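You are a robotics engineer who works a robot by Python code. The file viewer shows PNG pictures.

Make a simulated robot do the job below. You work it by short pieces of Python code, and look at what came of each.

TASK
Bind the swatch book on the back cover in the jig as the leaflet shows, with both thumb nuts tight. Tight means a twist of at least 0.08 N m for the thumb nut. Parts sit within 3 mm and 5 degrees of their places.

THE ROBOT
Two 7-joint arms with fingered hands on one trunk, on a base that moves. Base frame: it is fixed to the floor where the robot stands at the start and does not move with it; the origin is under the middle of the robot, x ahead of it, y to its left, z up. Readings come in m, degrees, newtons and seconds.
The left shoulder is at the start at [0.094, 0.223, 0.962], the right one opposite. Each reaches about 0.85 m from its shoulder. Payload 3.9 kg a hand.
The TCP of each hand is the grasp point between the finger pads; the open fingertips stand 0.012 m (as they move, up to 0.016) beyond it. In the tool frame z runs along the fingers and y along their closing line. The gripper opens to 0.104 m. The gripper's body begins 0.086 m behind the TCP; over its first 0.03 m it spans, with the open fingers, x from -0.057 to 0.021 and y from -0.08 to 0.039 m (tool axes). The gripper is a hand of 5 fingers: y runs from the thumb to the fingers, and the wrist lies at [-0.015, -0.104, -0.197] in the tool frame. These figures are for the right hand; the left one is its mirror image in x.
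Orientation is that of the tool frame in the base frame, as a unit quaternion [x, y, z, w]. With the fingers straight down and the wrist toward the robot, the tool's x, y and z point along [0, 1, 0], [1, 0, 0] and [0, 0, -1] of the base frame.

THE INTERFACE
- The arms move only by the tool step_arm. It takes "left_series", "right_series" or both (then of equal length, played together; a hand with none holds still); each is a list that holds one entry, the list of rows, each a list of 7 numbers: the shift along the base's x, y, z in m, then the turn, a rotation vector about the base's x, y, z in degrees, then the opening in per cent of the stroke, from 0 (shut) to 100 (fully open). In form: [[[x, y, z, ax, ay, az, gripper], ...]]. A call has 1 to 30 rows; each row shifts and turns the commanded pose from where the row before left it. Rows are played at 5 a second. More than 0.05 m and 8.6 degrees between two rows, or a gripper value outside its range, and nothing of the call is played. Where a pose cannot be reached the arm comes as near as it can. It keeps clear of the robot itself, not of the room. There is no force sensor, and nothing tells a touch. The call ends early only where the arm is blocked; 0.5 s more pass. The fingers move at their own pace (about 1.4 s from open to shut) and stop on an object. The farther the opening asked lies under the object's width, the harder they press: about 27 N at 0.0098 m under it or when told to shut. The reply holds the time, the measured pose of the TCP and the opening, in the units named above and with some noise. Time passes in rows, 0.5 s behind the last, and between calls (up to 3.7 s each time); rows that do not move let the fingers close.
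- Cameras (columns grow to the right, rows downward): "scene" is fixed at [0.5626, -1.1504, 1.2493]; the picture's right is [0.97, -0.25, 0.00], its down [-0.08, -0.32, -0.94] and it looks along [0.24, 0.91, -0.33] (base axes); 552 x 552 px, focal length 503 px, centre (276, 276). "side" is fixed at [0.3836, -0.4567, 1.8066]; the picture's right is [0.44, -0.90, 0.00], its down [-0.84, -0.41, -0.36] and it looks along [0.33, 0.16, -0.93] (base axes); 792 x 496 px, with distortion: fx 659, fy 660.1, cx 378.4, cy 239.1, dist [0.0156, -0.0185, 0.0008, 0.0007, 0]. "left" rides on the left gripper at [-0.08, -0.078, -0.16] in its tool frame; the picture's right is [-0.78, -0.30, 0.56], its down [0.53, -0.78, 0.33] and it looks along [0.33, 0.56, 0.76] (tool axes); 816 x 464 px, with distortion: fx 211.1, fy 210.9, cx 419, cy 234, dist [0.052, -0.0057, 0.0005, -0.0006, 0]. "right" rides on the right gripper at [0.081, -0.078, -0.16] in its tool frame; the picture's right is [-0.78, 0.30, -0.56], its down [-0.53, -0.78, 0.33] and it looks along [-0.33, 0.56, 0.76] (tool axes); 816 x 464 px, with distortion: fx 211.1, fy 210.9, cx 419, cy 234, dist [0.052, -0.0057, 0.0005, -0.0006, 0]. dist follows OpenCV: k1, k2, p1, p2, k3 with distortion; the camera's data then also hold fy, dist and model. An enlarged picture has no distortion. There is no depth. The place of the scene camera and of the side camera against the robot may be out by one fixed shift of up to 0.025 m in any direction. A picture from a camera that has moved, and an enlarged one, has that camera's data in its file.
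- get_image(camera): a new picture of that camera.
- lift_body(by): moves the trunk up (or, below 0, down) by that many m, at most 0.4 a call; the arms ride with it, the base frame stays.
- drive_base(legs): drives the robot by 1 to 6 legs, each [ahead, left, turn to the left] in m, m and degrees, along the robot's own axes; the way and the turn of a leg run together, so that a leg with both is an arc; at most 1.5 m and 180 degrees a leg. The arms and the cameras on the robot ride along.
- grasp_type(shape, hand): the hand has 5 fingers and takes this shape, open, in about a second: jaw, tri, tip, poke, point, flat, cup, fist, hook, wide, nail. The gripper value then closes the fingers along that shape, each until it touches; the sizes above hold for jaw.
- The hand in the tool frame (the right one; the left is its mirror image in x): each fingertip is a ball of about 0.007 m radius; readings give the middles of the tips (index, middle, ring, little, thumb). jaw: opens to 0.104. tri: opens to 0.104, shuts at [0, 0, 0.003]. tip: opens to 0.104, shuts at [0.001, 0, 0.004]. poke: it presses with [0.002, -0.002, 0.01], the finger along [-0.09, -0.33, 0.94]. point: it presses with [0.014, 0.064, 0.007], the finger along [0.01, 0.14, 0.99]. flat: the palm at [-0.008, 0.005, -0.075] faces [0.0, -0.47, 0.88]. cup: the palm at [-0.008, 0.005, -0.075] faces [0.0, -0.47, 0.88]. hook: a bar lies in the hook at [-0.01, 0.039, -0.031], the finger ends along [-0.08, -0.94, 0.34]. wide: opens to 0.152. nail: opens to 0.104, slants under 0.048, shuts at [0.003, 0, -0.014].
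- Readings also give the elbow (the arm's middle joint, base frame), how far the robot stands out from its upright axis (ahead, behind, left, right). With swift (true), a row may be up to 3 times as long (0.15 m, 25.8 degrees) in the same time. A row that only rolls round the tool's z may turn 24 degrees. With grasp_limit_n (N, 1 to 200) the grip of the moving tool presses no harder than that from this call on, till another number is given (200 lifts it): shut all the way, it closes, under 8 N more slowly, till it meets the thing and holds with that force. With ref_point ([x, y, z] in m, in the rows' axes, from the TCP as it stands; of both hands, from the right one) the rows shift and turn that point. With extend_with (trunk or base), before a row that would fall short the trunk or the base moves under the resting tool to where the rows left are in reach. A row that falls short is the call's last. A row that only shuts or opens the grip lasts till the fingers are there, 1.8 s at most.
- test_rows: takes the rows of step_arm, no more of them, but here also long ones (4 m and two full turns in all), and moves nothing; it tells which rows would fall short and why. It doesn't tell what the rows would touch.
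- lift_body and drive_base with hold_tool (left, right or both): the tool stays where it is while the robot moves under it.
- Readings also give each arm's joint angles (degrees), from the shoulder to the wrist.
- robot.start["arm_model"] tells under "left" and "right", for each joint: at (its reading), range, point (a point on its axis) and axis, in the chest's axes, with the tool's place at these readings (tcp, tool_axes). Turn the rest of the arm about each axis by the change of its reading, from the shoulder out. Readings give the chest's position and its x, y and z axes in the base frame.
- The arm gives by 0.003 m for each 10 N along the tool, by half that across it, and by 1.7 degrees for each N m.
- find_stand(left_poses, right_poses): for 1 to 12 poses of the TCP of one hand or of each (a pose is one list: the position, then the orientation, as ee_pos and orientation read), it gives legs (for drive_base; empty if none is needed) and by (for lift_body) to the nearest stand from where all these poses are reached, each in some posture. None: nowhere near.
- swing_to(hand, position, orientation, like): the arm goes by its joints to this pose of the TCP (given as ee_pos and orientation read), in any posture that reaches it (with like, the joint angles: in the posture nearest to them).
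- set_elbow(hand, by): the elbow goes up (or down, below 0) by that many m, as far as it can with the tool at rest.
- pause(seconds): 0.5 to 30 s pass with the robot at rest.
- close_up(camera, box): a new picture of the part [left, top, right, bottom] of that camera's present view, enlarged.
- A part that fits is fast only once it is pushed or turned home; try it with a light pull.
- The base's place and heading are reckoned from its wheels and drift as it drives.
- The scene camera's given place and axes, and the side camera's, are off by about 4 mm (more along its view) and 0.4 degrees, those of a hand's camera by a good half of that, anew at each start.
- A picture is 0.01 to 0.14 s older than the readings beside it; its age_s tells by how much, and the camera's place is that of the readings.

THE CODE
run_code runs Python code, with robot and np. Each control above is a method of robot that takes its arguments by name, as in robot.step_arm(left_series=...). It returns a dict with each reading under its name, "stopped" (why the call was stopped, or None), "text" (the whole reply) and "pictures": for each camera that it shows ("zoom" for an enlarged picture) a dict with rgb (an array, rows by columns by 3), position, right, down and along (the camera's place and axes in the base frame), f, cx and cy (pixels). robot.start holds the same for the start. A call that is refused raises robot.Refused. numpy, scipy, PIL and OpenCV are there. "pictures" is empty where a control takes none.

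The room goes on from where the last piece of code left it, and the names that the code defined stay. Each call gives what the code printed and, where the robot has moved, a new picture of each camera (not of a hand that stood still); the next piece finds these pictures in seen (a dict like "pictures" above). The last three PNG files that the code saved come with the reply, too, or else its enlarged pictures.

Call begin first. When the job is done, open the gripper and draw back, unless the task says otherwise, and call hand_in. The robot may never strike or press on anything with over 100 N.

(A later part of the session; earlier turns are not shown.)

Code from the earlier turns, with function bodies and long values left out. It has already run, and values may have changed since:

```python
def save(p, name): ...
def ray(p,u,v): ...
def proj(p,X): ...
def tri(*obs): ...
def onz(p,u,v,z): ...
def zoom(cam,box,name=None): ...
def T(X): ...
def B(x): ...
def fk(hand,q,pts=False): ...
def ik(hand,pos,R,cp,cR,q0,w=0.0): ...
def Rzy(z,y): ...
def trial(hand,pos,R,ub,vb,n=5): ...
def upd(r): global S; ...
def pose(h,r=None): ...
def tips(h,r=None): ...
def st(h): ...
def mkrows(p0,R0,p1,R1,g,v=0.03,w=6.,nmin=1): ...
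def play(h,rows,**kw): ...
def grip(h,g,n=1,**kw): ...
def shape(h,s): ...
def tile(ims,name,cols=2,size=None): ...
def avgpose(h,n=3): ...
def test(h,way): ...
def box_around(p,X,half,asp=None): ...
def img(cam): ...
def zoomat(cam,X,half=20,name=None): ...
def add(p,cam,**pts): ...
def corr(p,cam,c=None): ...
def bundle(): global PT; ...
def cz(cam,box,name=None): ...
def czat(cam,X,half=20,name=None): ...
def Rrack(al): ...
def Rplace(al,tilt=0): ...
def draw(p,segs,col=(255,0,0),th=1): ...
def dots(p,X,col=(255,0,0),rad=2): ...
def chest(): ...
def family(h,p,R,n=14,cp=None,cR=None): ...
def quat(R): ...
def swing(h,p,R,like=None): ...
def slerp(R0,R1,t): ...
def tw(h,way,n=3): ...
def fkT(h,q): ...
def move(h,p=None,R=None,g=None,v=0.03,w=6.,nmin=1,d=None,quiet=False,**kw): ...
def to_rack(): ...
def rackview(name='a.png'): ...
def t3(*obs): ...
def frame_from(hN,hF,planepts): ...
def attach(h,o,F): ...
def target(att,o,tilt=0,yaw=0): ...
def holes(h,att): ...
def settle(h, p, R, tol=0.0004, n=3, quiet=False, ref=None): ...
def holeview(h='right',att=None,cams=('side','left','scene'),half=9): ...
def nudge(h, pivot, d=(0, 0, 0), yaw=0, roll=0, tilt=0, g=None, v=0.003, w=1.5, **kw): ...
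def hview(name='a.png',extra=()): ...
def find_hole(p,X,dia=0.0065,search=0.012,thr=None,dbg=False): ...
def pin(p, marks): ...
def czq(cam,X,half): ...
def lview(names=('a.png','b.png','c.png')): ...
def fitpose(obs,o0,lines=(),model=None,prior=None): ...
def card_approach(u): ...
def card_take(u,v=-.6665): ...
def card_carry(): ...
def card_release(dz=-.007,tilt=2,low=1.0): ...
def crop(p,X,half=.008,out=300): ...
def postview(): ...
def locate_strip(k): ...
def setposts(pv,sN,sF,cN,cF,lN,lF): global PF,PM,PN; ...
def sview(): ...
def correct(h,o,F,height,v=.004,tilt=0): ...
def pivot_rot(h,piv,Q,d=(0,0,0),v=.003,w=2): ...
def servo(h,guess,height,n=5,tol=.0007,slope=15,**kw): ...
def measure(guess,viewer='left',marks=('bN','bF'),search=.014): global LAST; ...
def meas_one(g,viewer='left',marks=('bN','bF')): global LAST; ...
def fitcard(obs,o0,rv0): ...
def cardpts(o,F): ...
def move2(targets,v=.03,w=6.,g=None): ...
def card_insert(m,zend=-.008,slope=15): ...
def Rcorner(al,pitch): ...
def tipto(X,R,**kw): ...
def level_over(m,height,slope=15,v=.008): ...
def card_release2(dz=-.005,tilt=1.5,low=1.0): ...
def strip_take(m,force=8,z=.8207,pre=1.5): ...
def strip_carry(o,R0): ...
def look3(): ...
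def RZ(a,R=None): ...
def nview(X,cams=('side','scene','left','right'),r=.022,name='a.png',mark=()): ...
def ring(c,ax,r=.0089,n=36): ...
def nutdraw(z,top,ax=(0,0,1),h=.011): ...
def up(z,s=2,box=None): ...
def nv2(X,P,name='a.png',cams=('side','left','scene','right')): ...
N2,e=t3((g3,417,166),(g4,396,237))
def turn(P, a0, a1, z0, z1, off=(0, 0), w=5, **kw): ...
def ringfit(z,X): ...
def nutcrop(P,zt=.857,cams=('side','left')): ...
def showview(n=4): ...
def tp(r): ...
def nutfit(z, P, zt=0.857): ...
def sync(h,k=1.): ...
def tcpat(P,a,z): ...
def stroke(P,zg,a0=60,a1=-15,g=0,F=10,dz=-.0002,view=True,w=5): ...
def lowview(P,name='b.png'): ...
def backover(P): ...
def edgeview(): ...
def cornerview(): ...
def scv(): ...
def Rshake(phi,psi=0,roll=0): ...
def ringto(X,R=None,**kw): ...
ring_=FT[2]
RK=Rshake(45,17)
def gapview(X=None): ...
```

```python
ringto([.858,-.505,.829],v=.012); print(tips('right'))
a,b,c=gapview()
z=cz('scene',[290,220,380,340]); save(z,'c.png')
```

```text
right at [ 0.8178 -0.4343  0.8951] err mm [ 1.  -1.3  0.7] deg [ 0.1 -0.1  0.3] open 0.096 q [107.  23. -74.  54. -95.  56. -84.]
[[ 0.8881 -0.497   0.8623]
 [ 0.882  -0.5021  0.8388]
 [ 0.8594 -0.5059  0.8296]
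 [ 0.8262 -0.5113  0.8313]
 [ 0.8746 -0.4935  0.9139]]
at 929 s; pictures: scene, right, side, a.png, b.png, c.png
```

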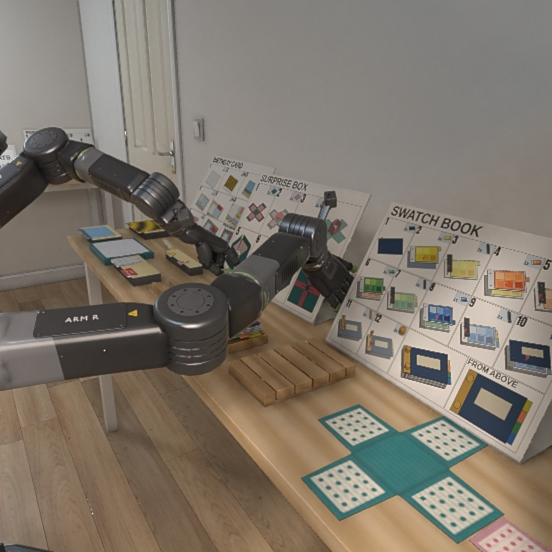

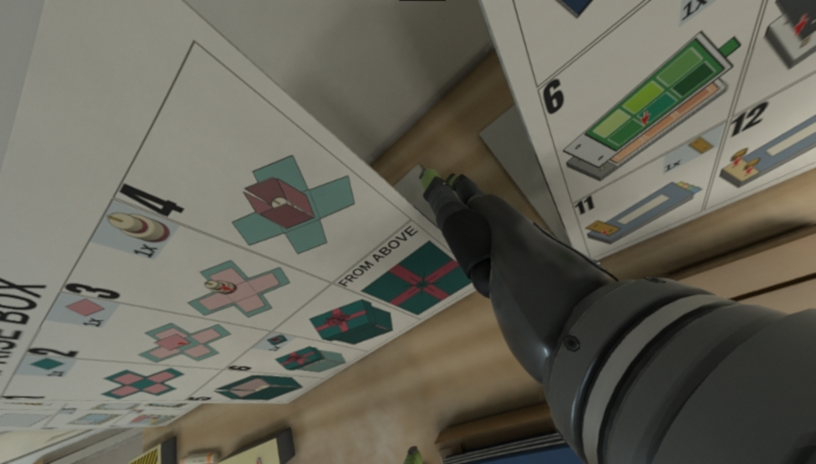

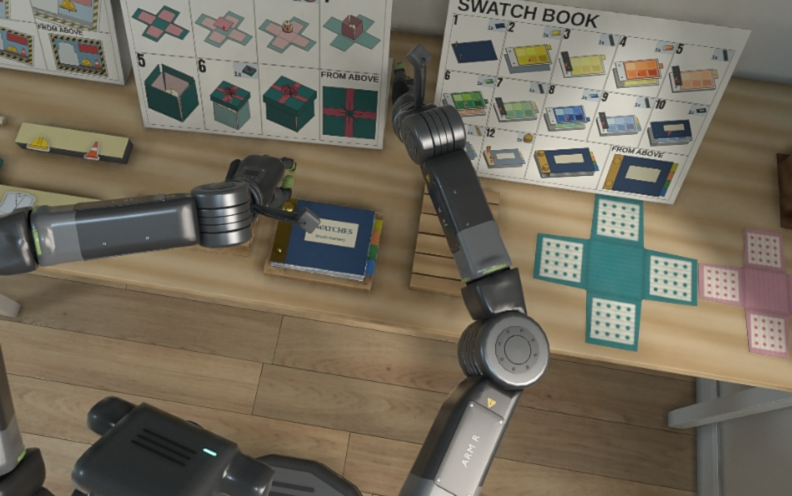

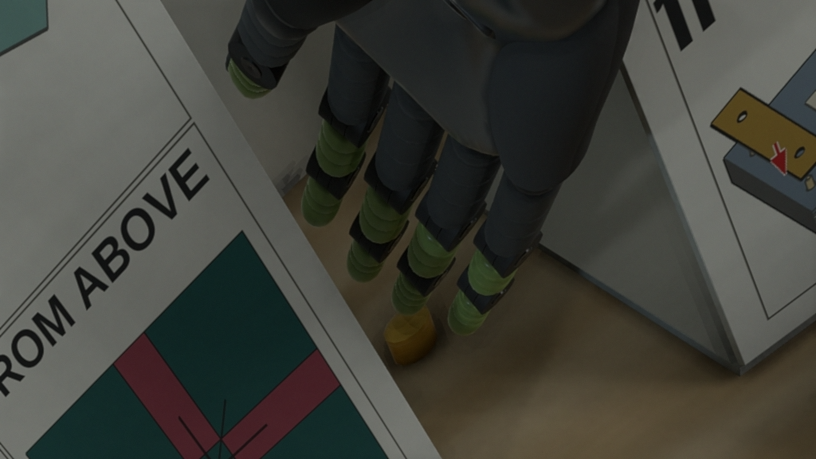

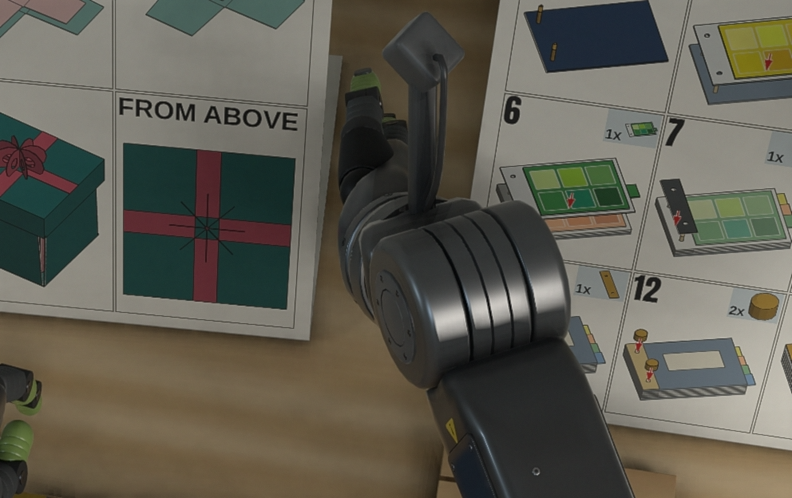

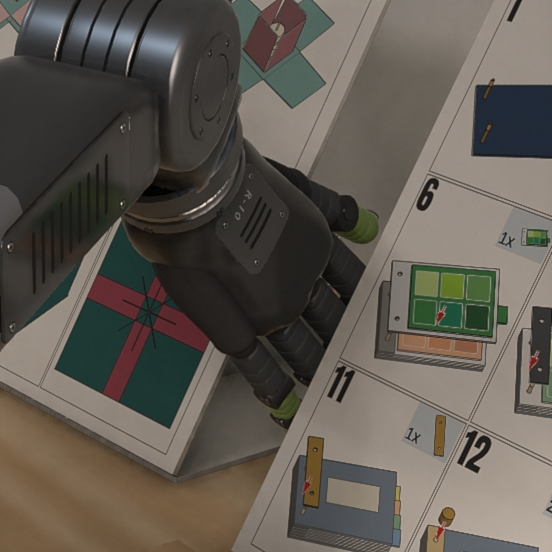

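```python
ringto([.8725,-.5020,.829],v=.01); print(tips('right'))
ringto([.8725,-.5020,.8205],v=.005); print(tips('right'))
a,b,c=gapview()
z=czat('left',[N2+[.02,0,.03],N2+[-.02,0,-.012],N2+[0,.02,0],N2+[0,-.02,0]],2)
z=nutdraw(z,N2); z=dots(z,tips('right')[1:4],(255,0,0),3); save(z,'c.png')
```

```text
right at [ 0.8324 -0.4298  0.8953] err mm [1.2 0.2 0.9] deg [0.1 0.  0.3] open 0.096 q [108.  19. -73.  46. -93.  56. -88.]
[[ 0.9028 -0.4925  0.8624]
 [ 0.8966 -0.4975  0.8389]
 [ 0.874  -0.5014  0.8298]
 [ 0.8408 -0.5068  0.8315]
 [ 0.8894 -0.4889  0.914 ]]
right at [ 0.8309 -0.4302  0.8863] err mm [-0.3 -0.2  0.4] deg [0.1 0.1 0.3] open 0.096 q [107.  19. -74.  47. -94.  56. -88.]
[[ 0.9012 -0.493   0.8534]
 [ 0.895  -0.4981  0.8299]
 [ 0.8724 -0.502   0.8208]
 [ 0.8392 -0.5074  0.8225]
 [ 0.8878 -0.4895  0.905 ]]
at 932 s; pictures: scene, right, side, a.png, b.png, c.png
```

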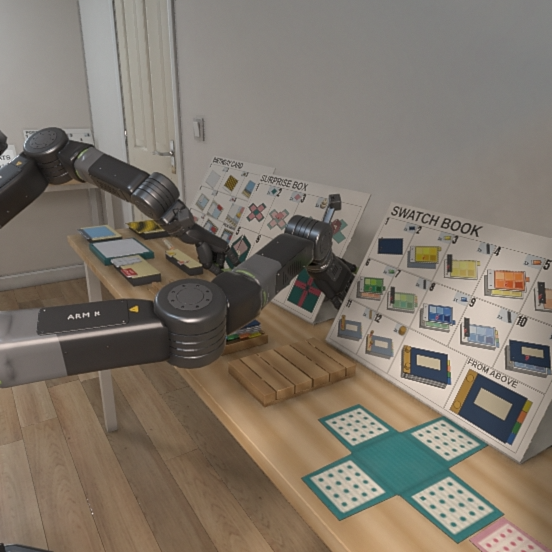

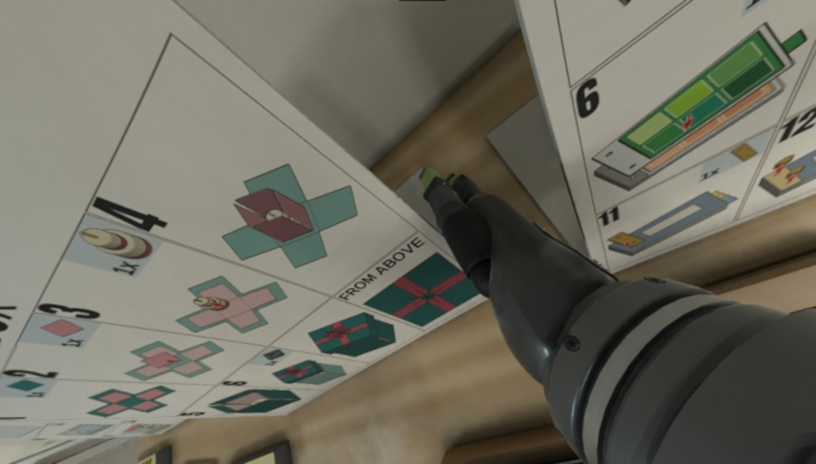

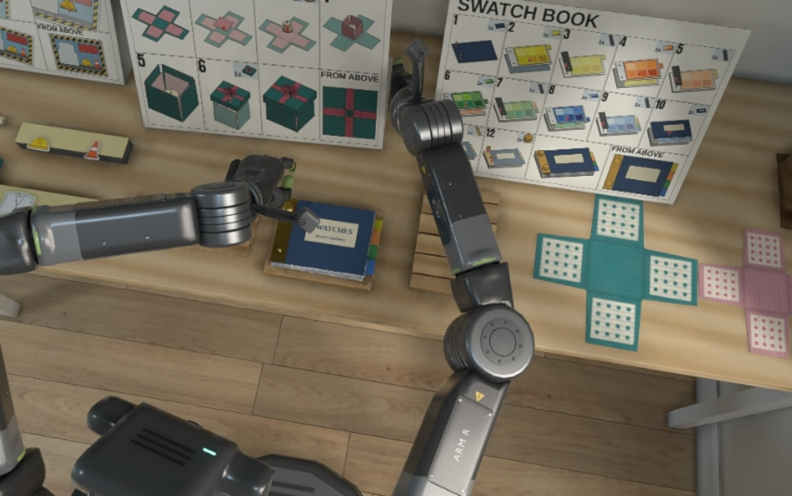

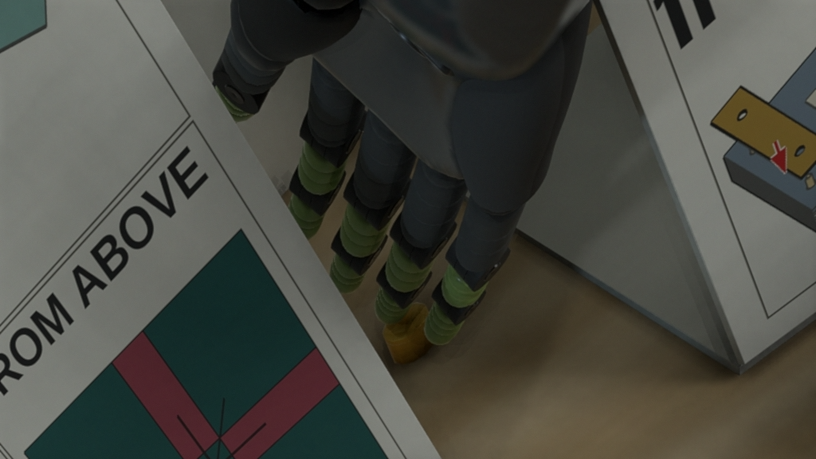

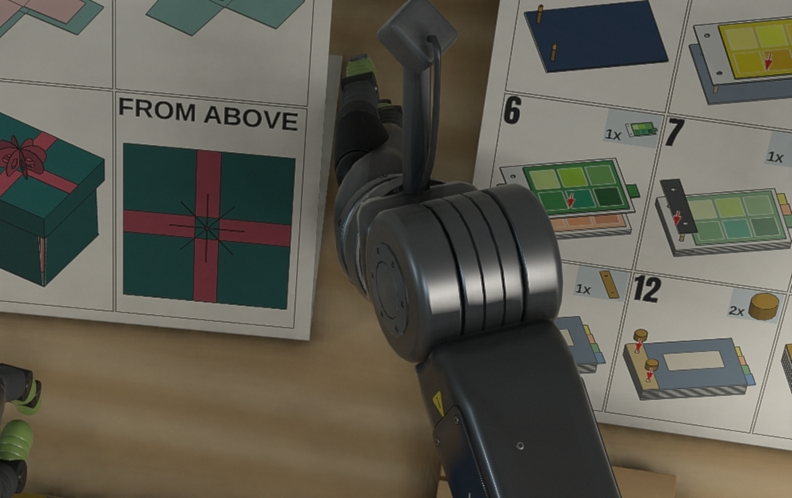

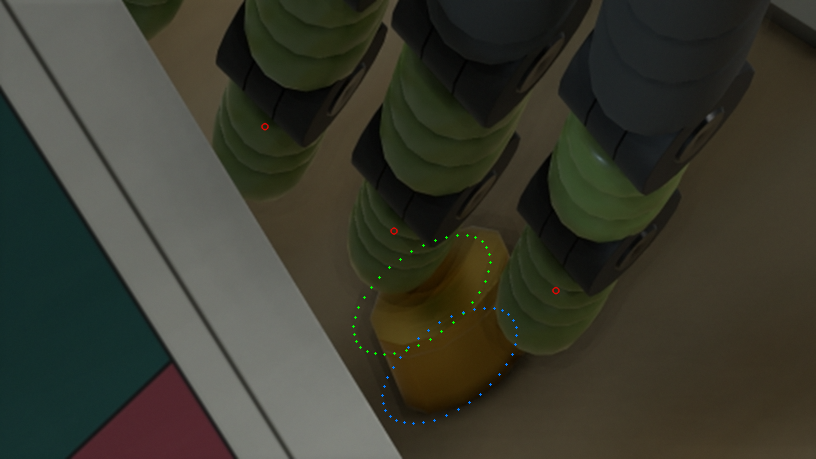

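```python
ringto([.8735,-.5038,.8205],v=.005); print(tips('right')[2])
ringto([.8735,-.5038,.8160],v=.004); print(tips('right')[2])
def nz(X):
    z=czat('left',[X+[.02,0,.03],X+[-.02,0,-.012],X+[0,.02,0],X+[0,-.02,0]],2)
    z=nutdraw(z,X); z=dots(z,tips('right')[1:4],(255,0,0),3); return z
save(nz(N2),'a.png')
ringto([.8615,-.5038,.8160],v=.008); print(tips('right')[2])
save(nz(N2+[-.012,0,0]),'b.png')
```

```text
right at [ 0.8324 -0.4324  0.8853] err mm [ 0.1 -0.6 -0.6] deg [0.1 0.1 0.3] open 0.096 q [107.  19. -73.  46. -93.  56. -89.]
[ 0.8731 -0.5043  0.8204]
right at [ 0.8318 -0.4317  0.883 ] err mm [-0.4  0.1  1.6] deg [-0.4 -0.2  0.1] open 0.096 q [107.  19. -74.  47. -94.  55. -88.]
[ 0.8738 -0.5034  0.8201]
right at [ 0.8205 -0.4325  0.8844] err mm [ 0.3 -0.7  3. ] deg [-0.3 -0.5  0.3] open 0.096 q [106.  22. -74.  53. -95.  55. -85.]
[ 0.8645 -0.507   0.8217]
at 935 s; pictures: scene, right, side, a.png, b.png
```

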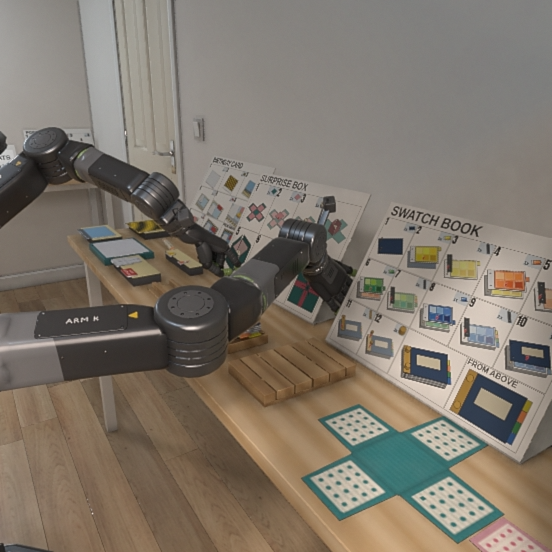

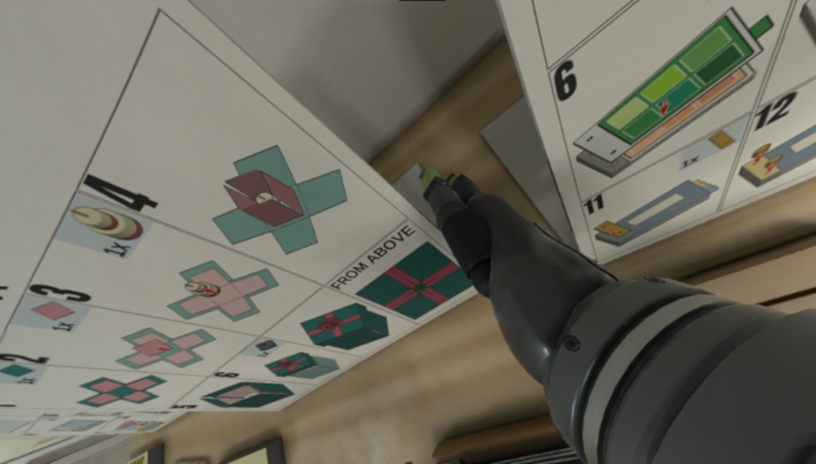

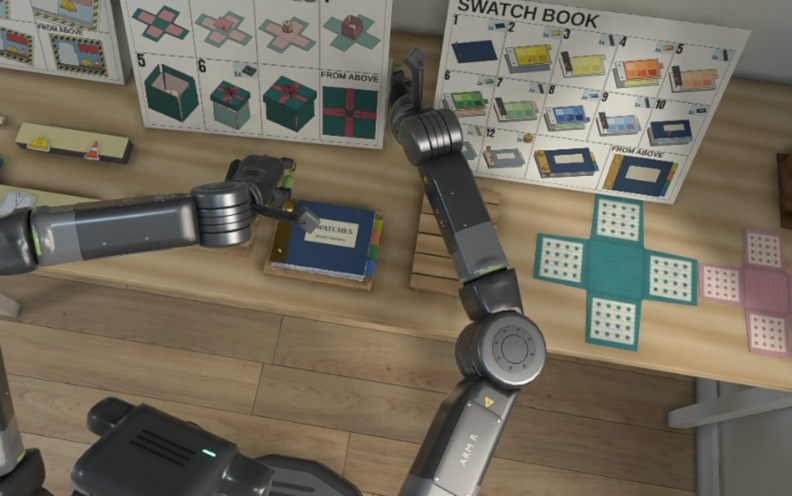

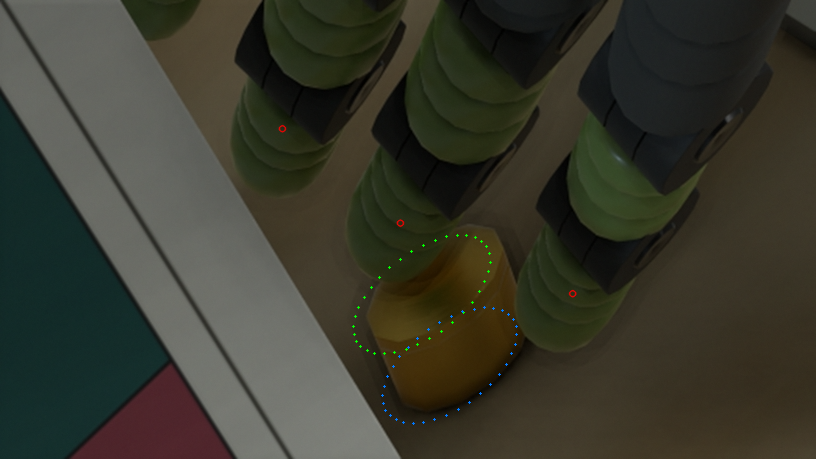

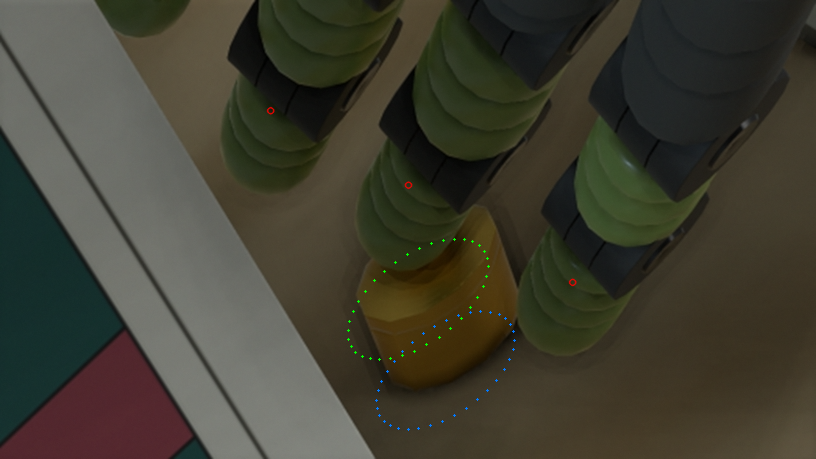

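```python
ringto([.8600,-.5038,.8175],v=.005); print(tips('right')[2])
ringto([.830,-.5040,.8175],v=.012); t=tips('right')[2]; print(t)
save(nz(np.array([t[0]-.002,t[1]+.002,.8113])),'b.png')
```

```text
right at [ 0.8196 -0.4316  0.8848] err mm [0.9 0.2 1.9] deg [-0.4 -0.5  0.4] open 0.096 q [106.  23. -74.  54. -95.  55. -84.]
[ 0.8615 -0.5042  0.8197]
right at [ 0.7893 -0.432   0.8845] err mm [ 0.5 -0.   1.6] deg [-0.3 -0.4  0.3] open 0.096 q [106.  28. -76.  66. -98.  55. -76.]
[ 0.8317 -0.5037  0.8197]
at 937 s; pictures: scene, right, side, b.png
```

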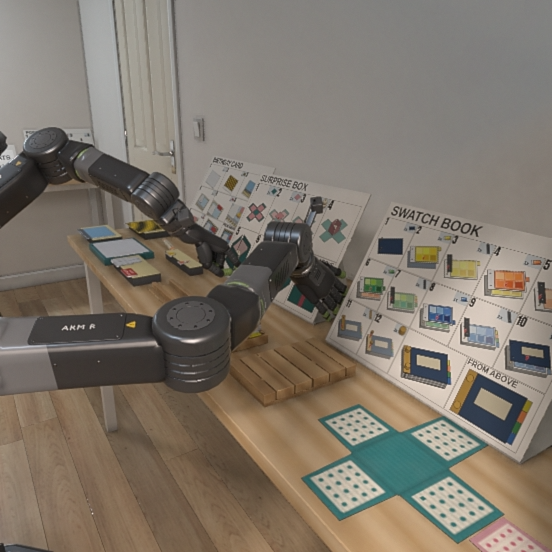

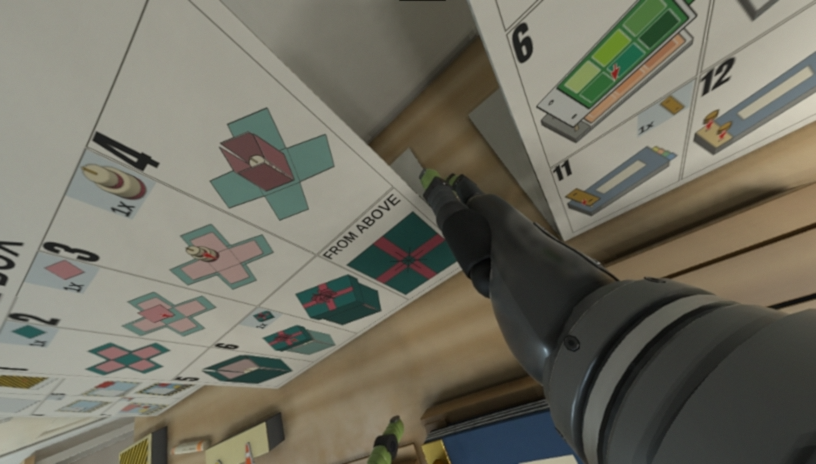

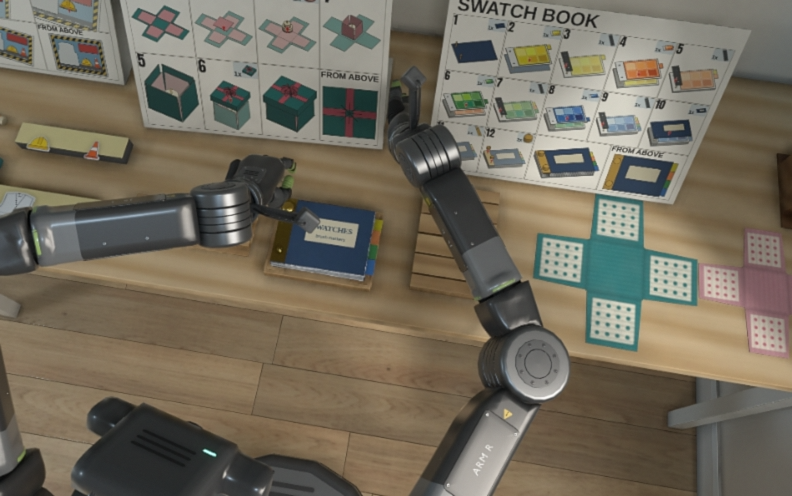

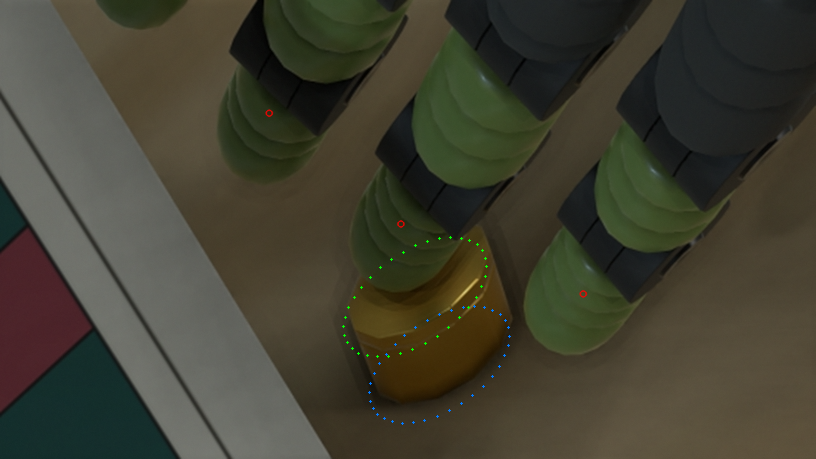

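```python
ringto([.785,-.5045,.8175],v=.015); t=tips('right')[2]; print(t)
save(nz(np.array([t[0]-.002,t[1]+.002,.8113])),'a.png')
print(tw('right',[(np.array([.73,-.505,.8175])-RK@ring_,RK)]))
```

```text
right at [ 0.7445 -0.4333  0.8842] err mm [ 0.8 -0.8  1.3] deg [0.1 0.  0.3] open 0.096 q [ 105.   35.  -76.   80. -102.   56.  -66.]
[ 0.786  -0.5053  0.8184]
every row is in reach
None
at 939 s; pictures: scene, right, side, a.png
```

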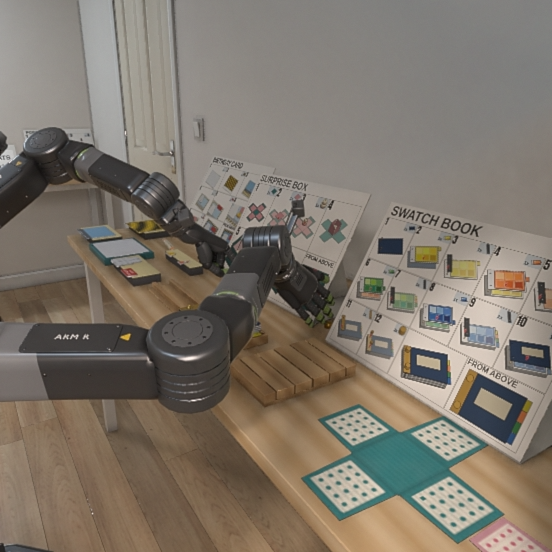

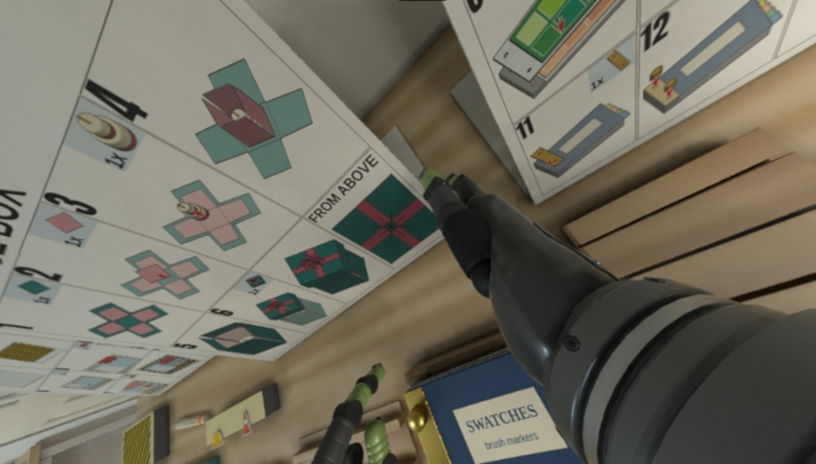

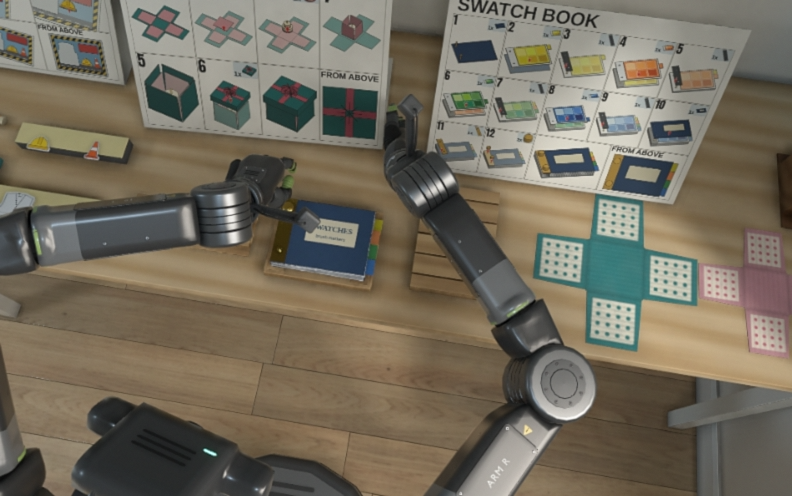

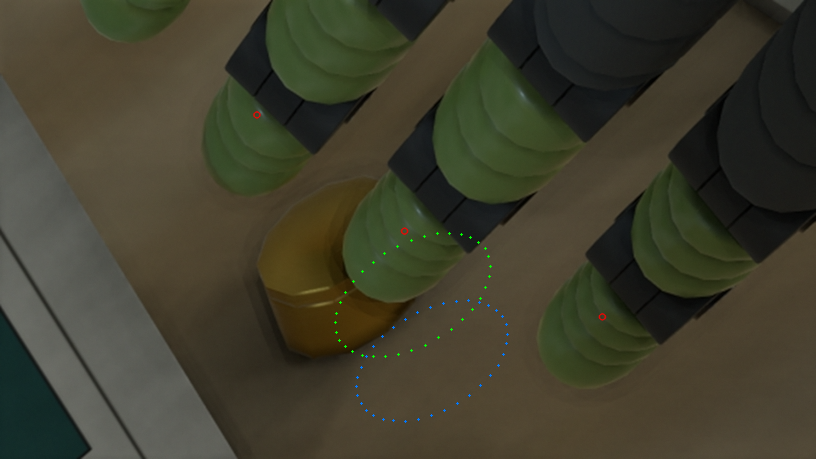

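```python
ringto([.783,-.5045,.829],v=.01); t=tips('right')[2]; print(t)
X=np.array([.797,-.503,.8113])
save(nz(X),'a.png')
zs=czat('scene',[X+[.02,0,.03],X+[-.02,0,-.012],X+[0,.02,0],X+[0,-.02,0]],2); save(nutdraw(zs,X),'b.png')
zs=czat('side',[X+[.02,0,.03],X+[-.02,0,-.012],X+[0,.02,0],X+[0,-.02,0]],2); save(nutdraw(zs,X),'c.png')
```

```text
right at [ 0.741  -0.4327  0.8955] err mm [-0.8 -0.3  1.1] deg [0.1 0.  0.3] open 0.096 q [ 106.   35.  -76.   81. -101.   58.  -66.]
[ 0.7824 -0.5048  0.8297]
at 939 s; pictures: scene, right, side, a.png, b.png, c.png
```

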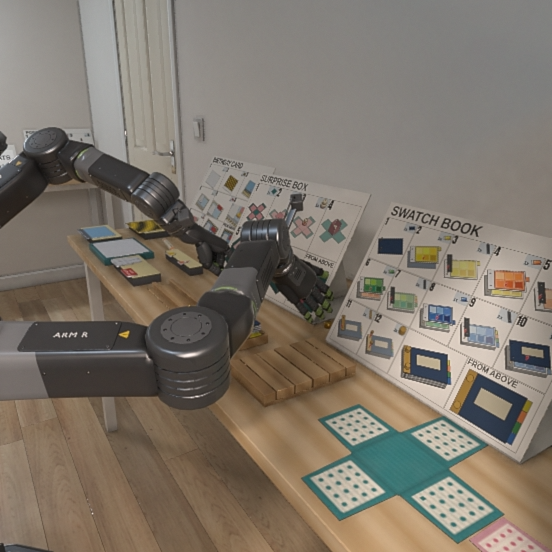

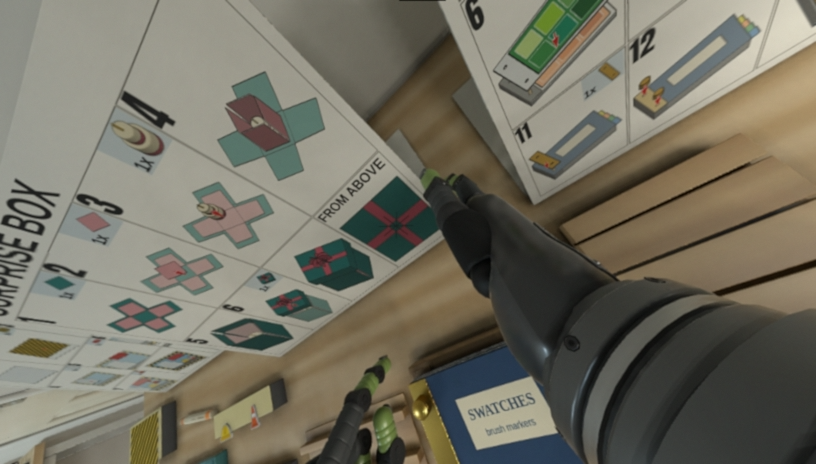

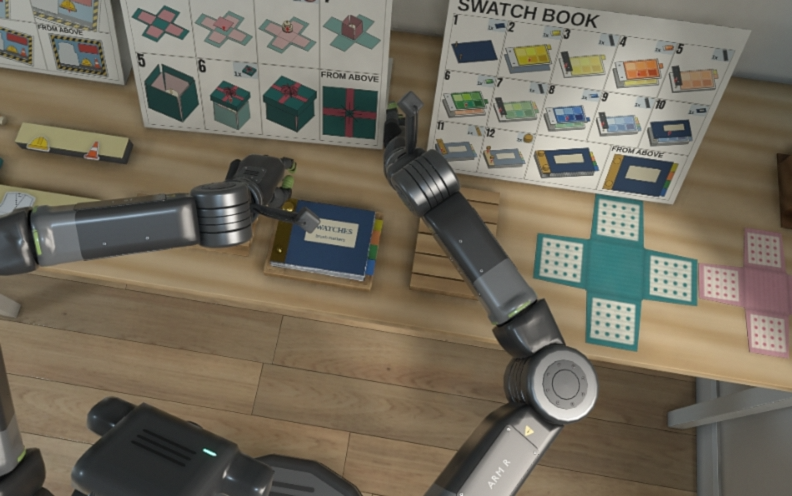

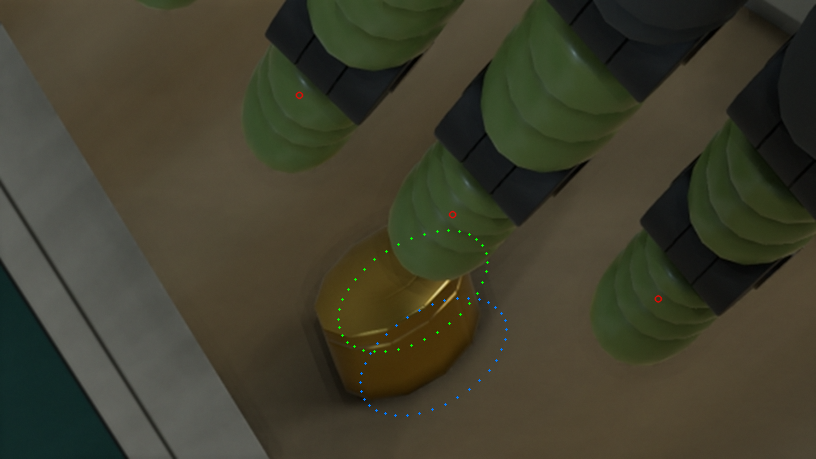

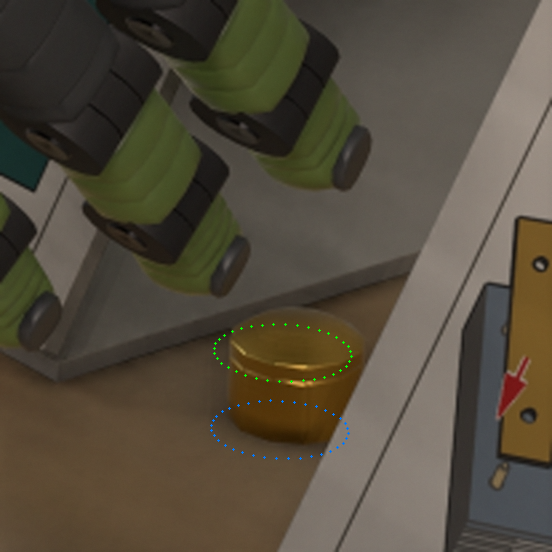

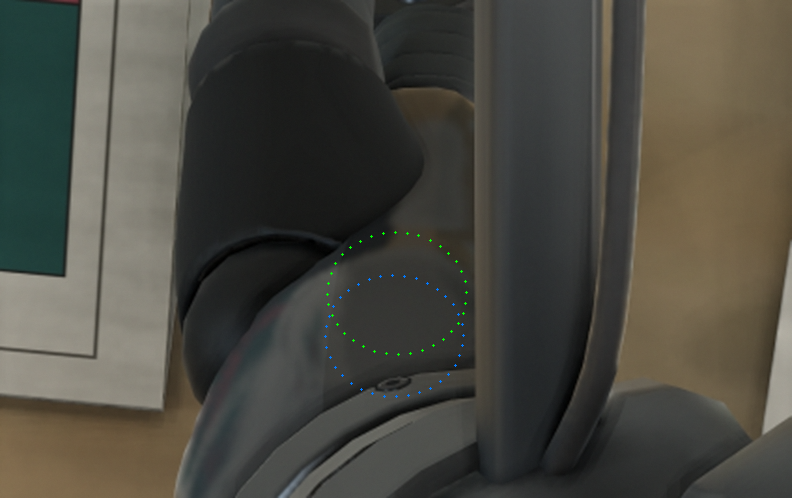

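```python
ringto([.8040,-.5015,.827],v=.012)
ringto([.8040,-.5015,.8168],v=.006); print(tips('right')[2])
save(nz(np.array([.8005,-.4995,.8113])),'a.png')
ringto([.770,-.5025,.8168],v=.012); t=tips('right')[2]; print(t)
X=np.array([t[0]-.002,t[1]+.002,.8113]); save(nz(X),'b.png')
zs=czat('scene',[X+[.02,0,.03],X+[-.02,0,-.012],X+[0,.02,0],X+[0,-.02,0]],2); save(nutdraw(zs,X),'c.png')
```

```text
right at [ 0.7633 -0.4297  0.893 ] err mm [ 0.6 -0.2  0.6] deg [0.1 0.2 0.4] open 0.096 q [ 106.   32.  -76.   74. -100.   57.  -70.]
right at [ 0.7615 -0.4308  0.8846] err mm [-1.2 -1.3  2.4] deg [-0.1 -0.3  0.2] open 0.096 q [ 105.   32.  -76.   75. -101.   56.  -70.]
[ 0.8046 -0.5015  0.8208]
right at [ 0.7291 -0.4322  0.8838] err mm [ 0.4 -1.7  1.6] deg [-0.5 -0.5  0.4] open 0.096 q [ 107.   37.  -78.   85. -103.   56.  -63.]
[ 0.7721 -0.5023  0.8188]
at 942 s; pictures: scene, right, side, a.png, b.png, c.png
```

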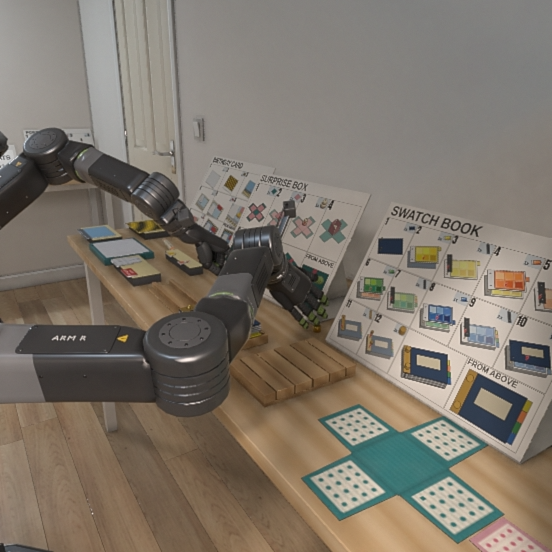

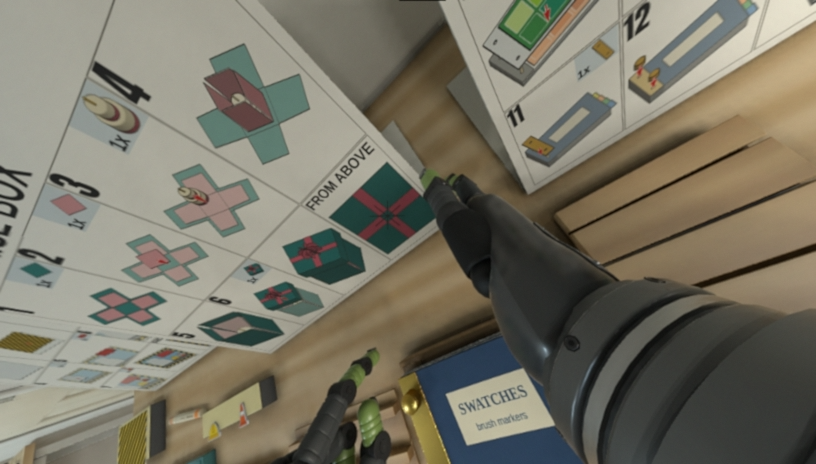

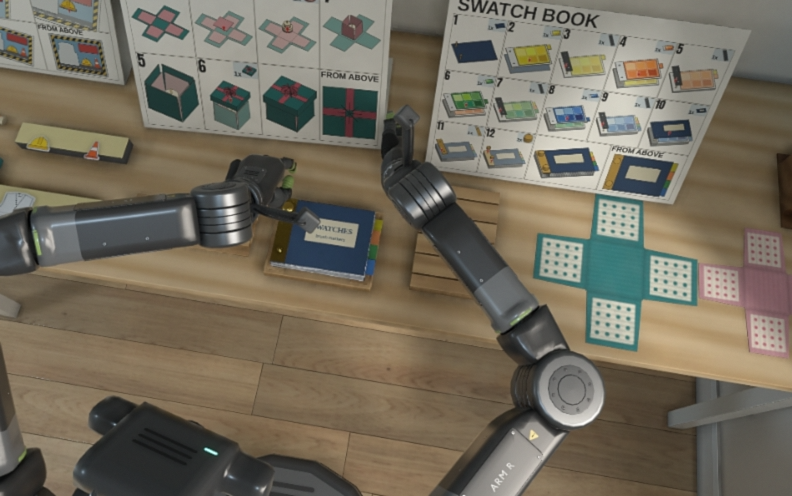

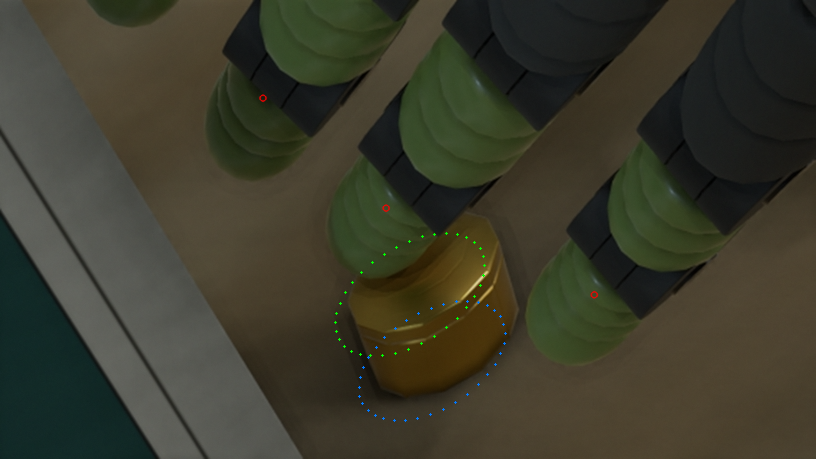

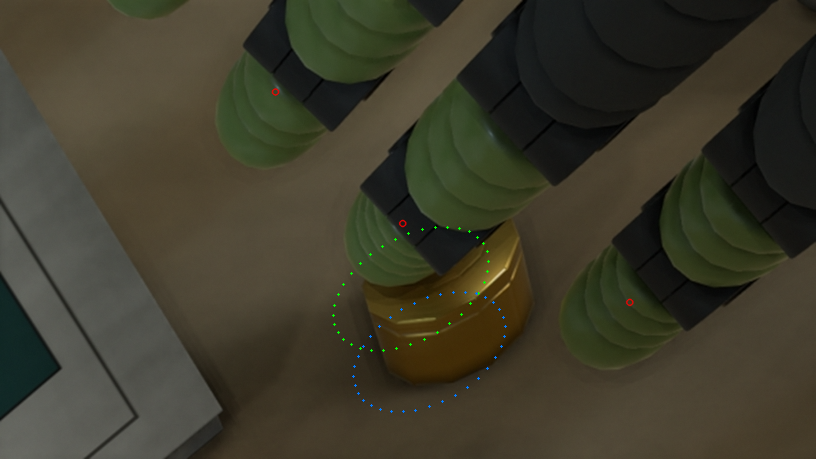

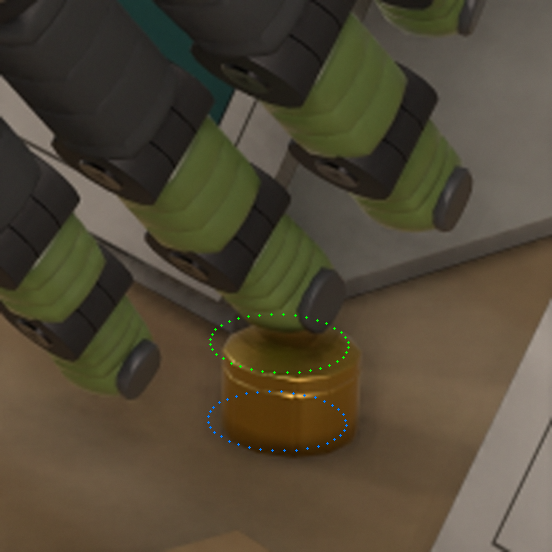

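```python
ringto([.735,-.5025,.8168],v=.012); t=tips('right')[2]; print(t)
X=np.array([t[0]-.002,t[1]-.001,.8113]); save(nz(X),'b.png')
zs=czat('scene',[X+[.03,0,.03],X+[-.03,0,-.012],X+[0,.02,0],X+[0,-.02,0]],2); save(nutdraw(zs,X),'c.png')
for a in (0,20,40,60):
    for v_ in (-.502,-.47):
        print(a,v_); tw('left',[(np.array([.66,-.40,.90]),RZ(a)),(np.array([.733,v_,.86]),RZ(a)),(np.array([.733,v_,.8123]),RZ(a))])
```

```text
right at [ 0.6943 -0.4317  0.8842] err mm [ 0.6 -1.2  2. ] deg [-0.4 -0.6  0.4] open 0.096 q [ 106.   41.  -78.   94. -106.   57.  -57.]
[ 0.7386 -0.5092  0.8204]
0 -0.502
left hand would fall short: row 5, 6, 7, 8, 9 (row 5: the arm is stretched; short by 0.04 m and 0.0 degrees; no clear posture reaches the last pose from here; it does with the base 0.2 m ahead and 0.0 to the left; with extend_with the robot looks for a place from which the rows are in reach)
0 -0.47
left hand would fall short: row 5, 6, 7, 8, 9 (row 5: the arm is stretched; short by 0.029 m and 0.0 degrees; no clear posture reaches the last pose from here; it does with the base 0.1 m ahead and 0.0 to the left; it does with the tool turned by [9.0, -29.0, 0.0] degrees about the base axes; with extend_with the robot looks for a place from which the rows are in reach)
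20 -0.502
left hand would fall short: row 6, 7, 8, 9 (row 6: the arm is stretched; short by 0.037 m and 0.0 degrees; the last pose is in reach with the trunk moved by -0.1 m; with extend_with the robot looks for a place from which the rows are in reach)
20 -0.47
left hand would fall short: row 6, 7, 8, 9 (row 6: the arm is stretched; short by 0.02 m and 0.0 degrees; the last pose is in reach with the trunk moved by -0.05 m; with extend_with the robot looks for a place from which the rows are in reach)
40 -0.502
left hand would fall short: row 6, 7 (row 6: the arm is stretched; short by 0.004 m and 0.0 degrees; another posture of the arm reaches the last pose; with extend_with the robot looks for a place from which the rows are in reach)
40 -0.47
every row is in reach
60 -0.502
every row is in reach
60 -0.47
every row is in reach
at 943 s; pictures: scene, right, side, b.png, c.png
```

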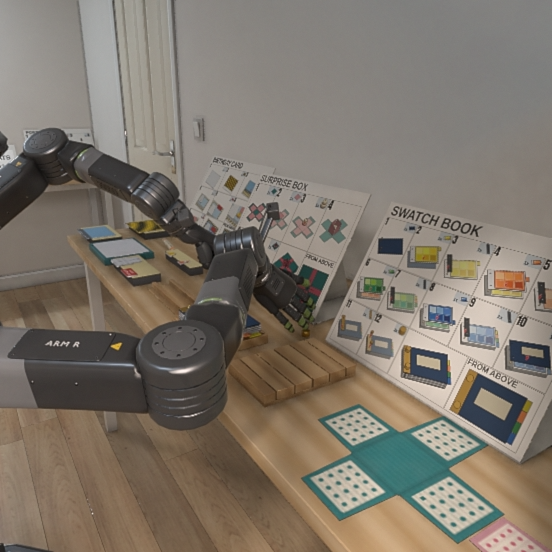

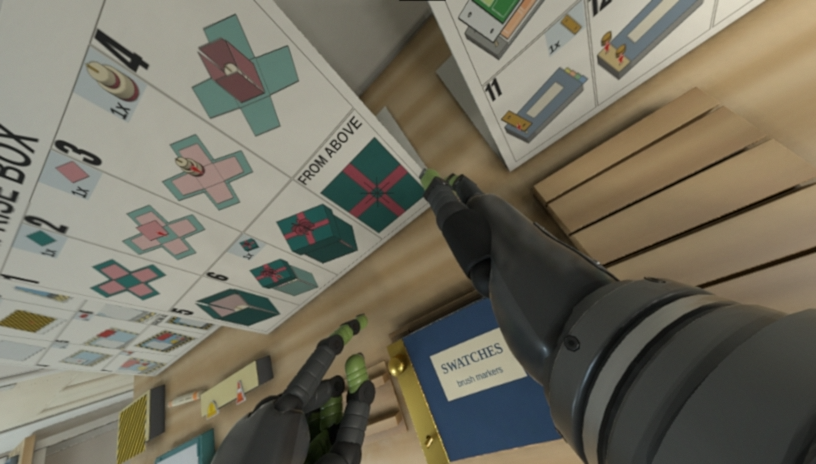

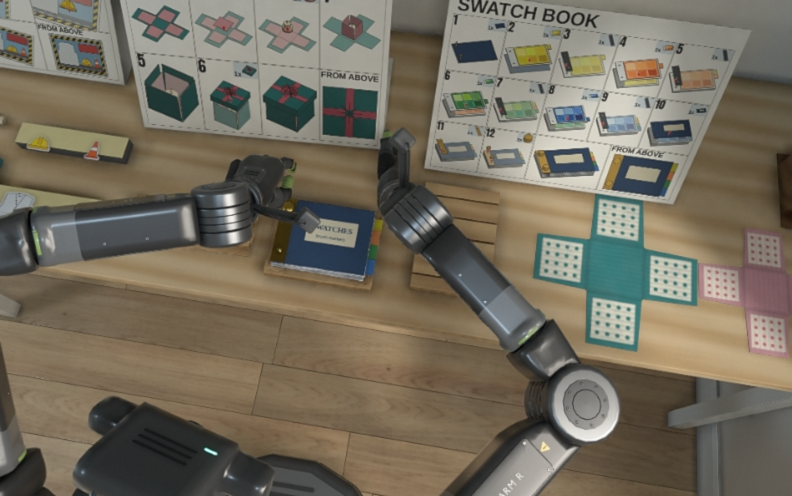

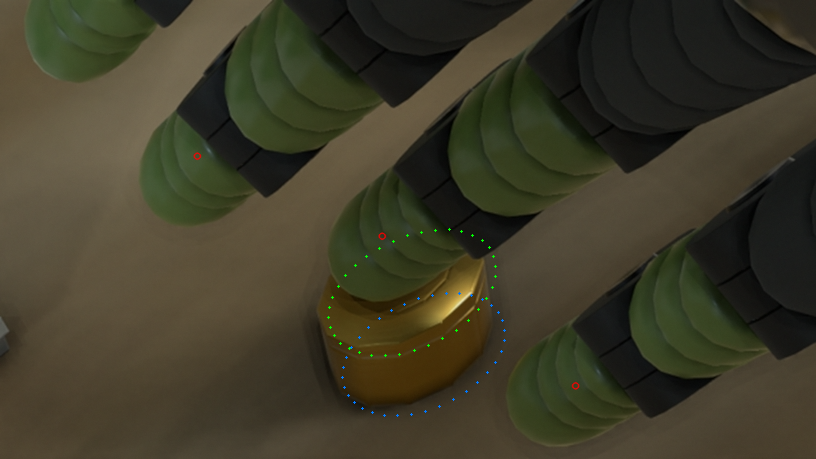

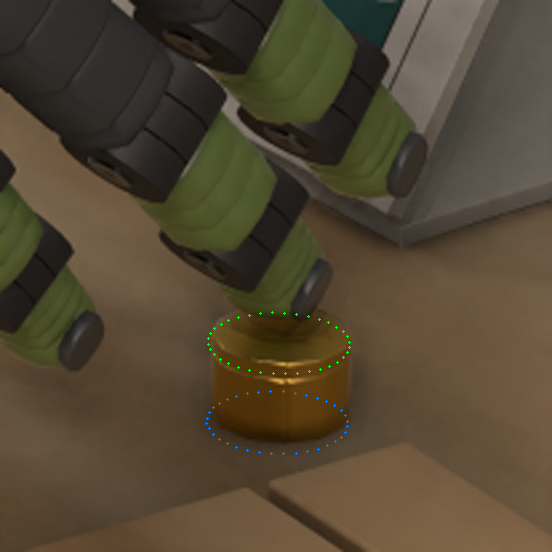

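```python
ringto([.730,-.470,.8170],v=.012); t=tips('right')[2]; print(t)
X=np.array([t[0]-.001,t[1]+.001,.8113]); save(nz(X),'a.png')
ringto([.730,-.470,.835],v=.008); print(tips('right')[2])
save(nz(X),'b.png')
zs=czat('scene',[X+[.03,0,.03],X+[-.03,0,-.012],X+[0,.02,0],X+[0,-.02,0]],2); save(nutdraw(zs,X),'c.png'); print(X)
```

```text
right at [ 0.6884 -0.4009  0.8845] err mm [-0.4 -2.9  2.1] deg [-0.6 -0.4  0.1] open 0.096 q [ 107.   38.  -79.   95. -109.   59.  -52.]
[ 0.7306 -0.4738  0.8201]
right at [ 0.6901 -0.398   0.9015] err mm [1.4 0.  1.1] deg [-0.  -0.   0.2] open 0.096 q [ 108.   37.  -78.   94. -107.   60.  -52.]
[ 0.7321 -0.4701  0.8361]
[ 0.7296 -0.4728  0.8113]
at 945 s; pictures: scene, right, side, a.png, b.png, c.png
```

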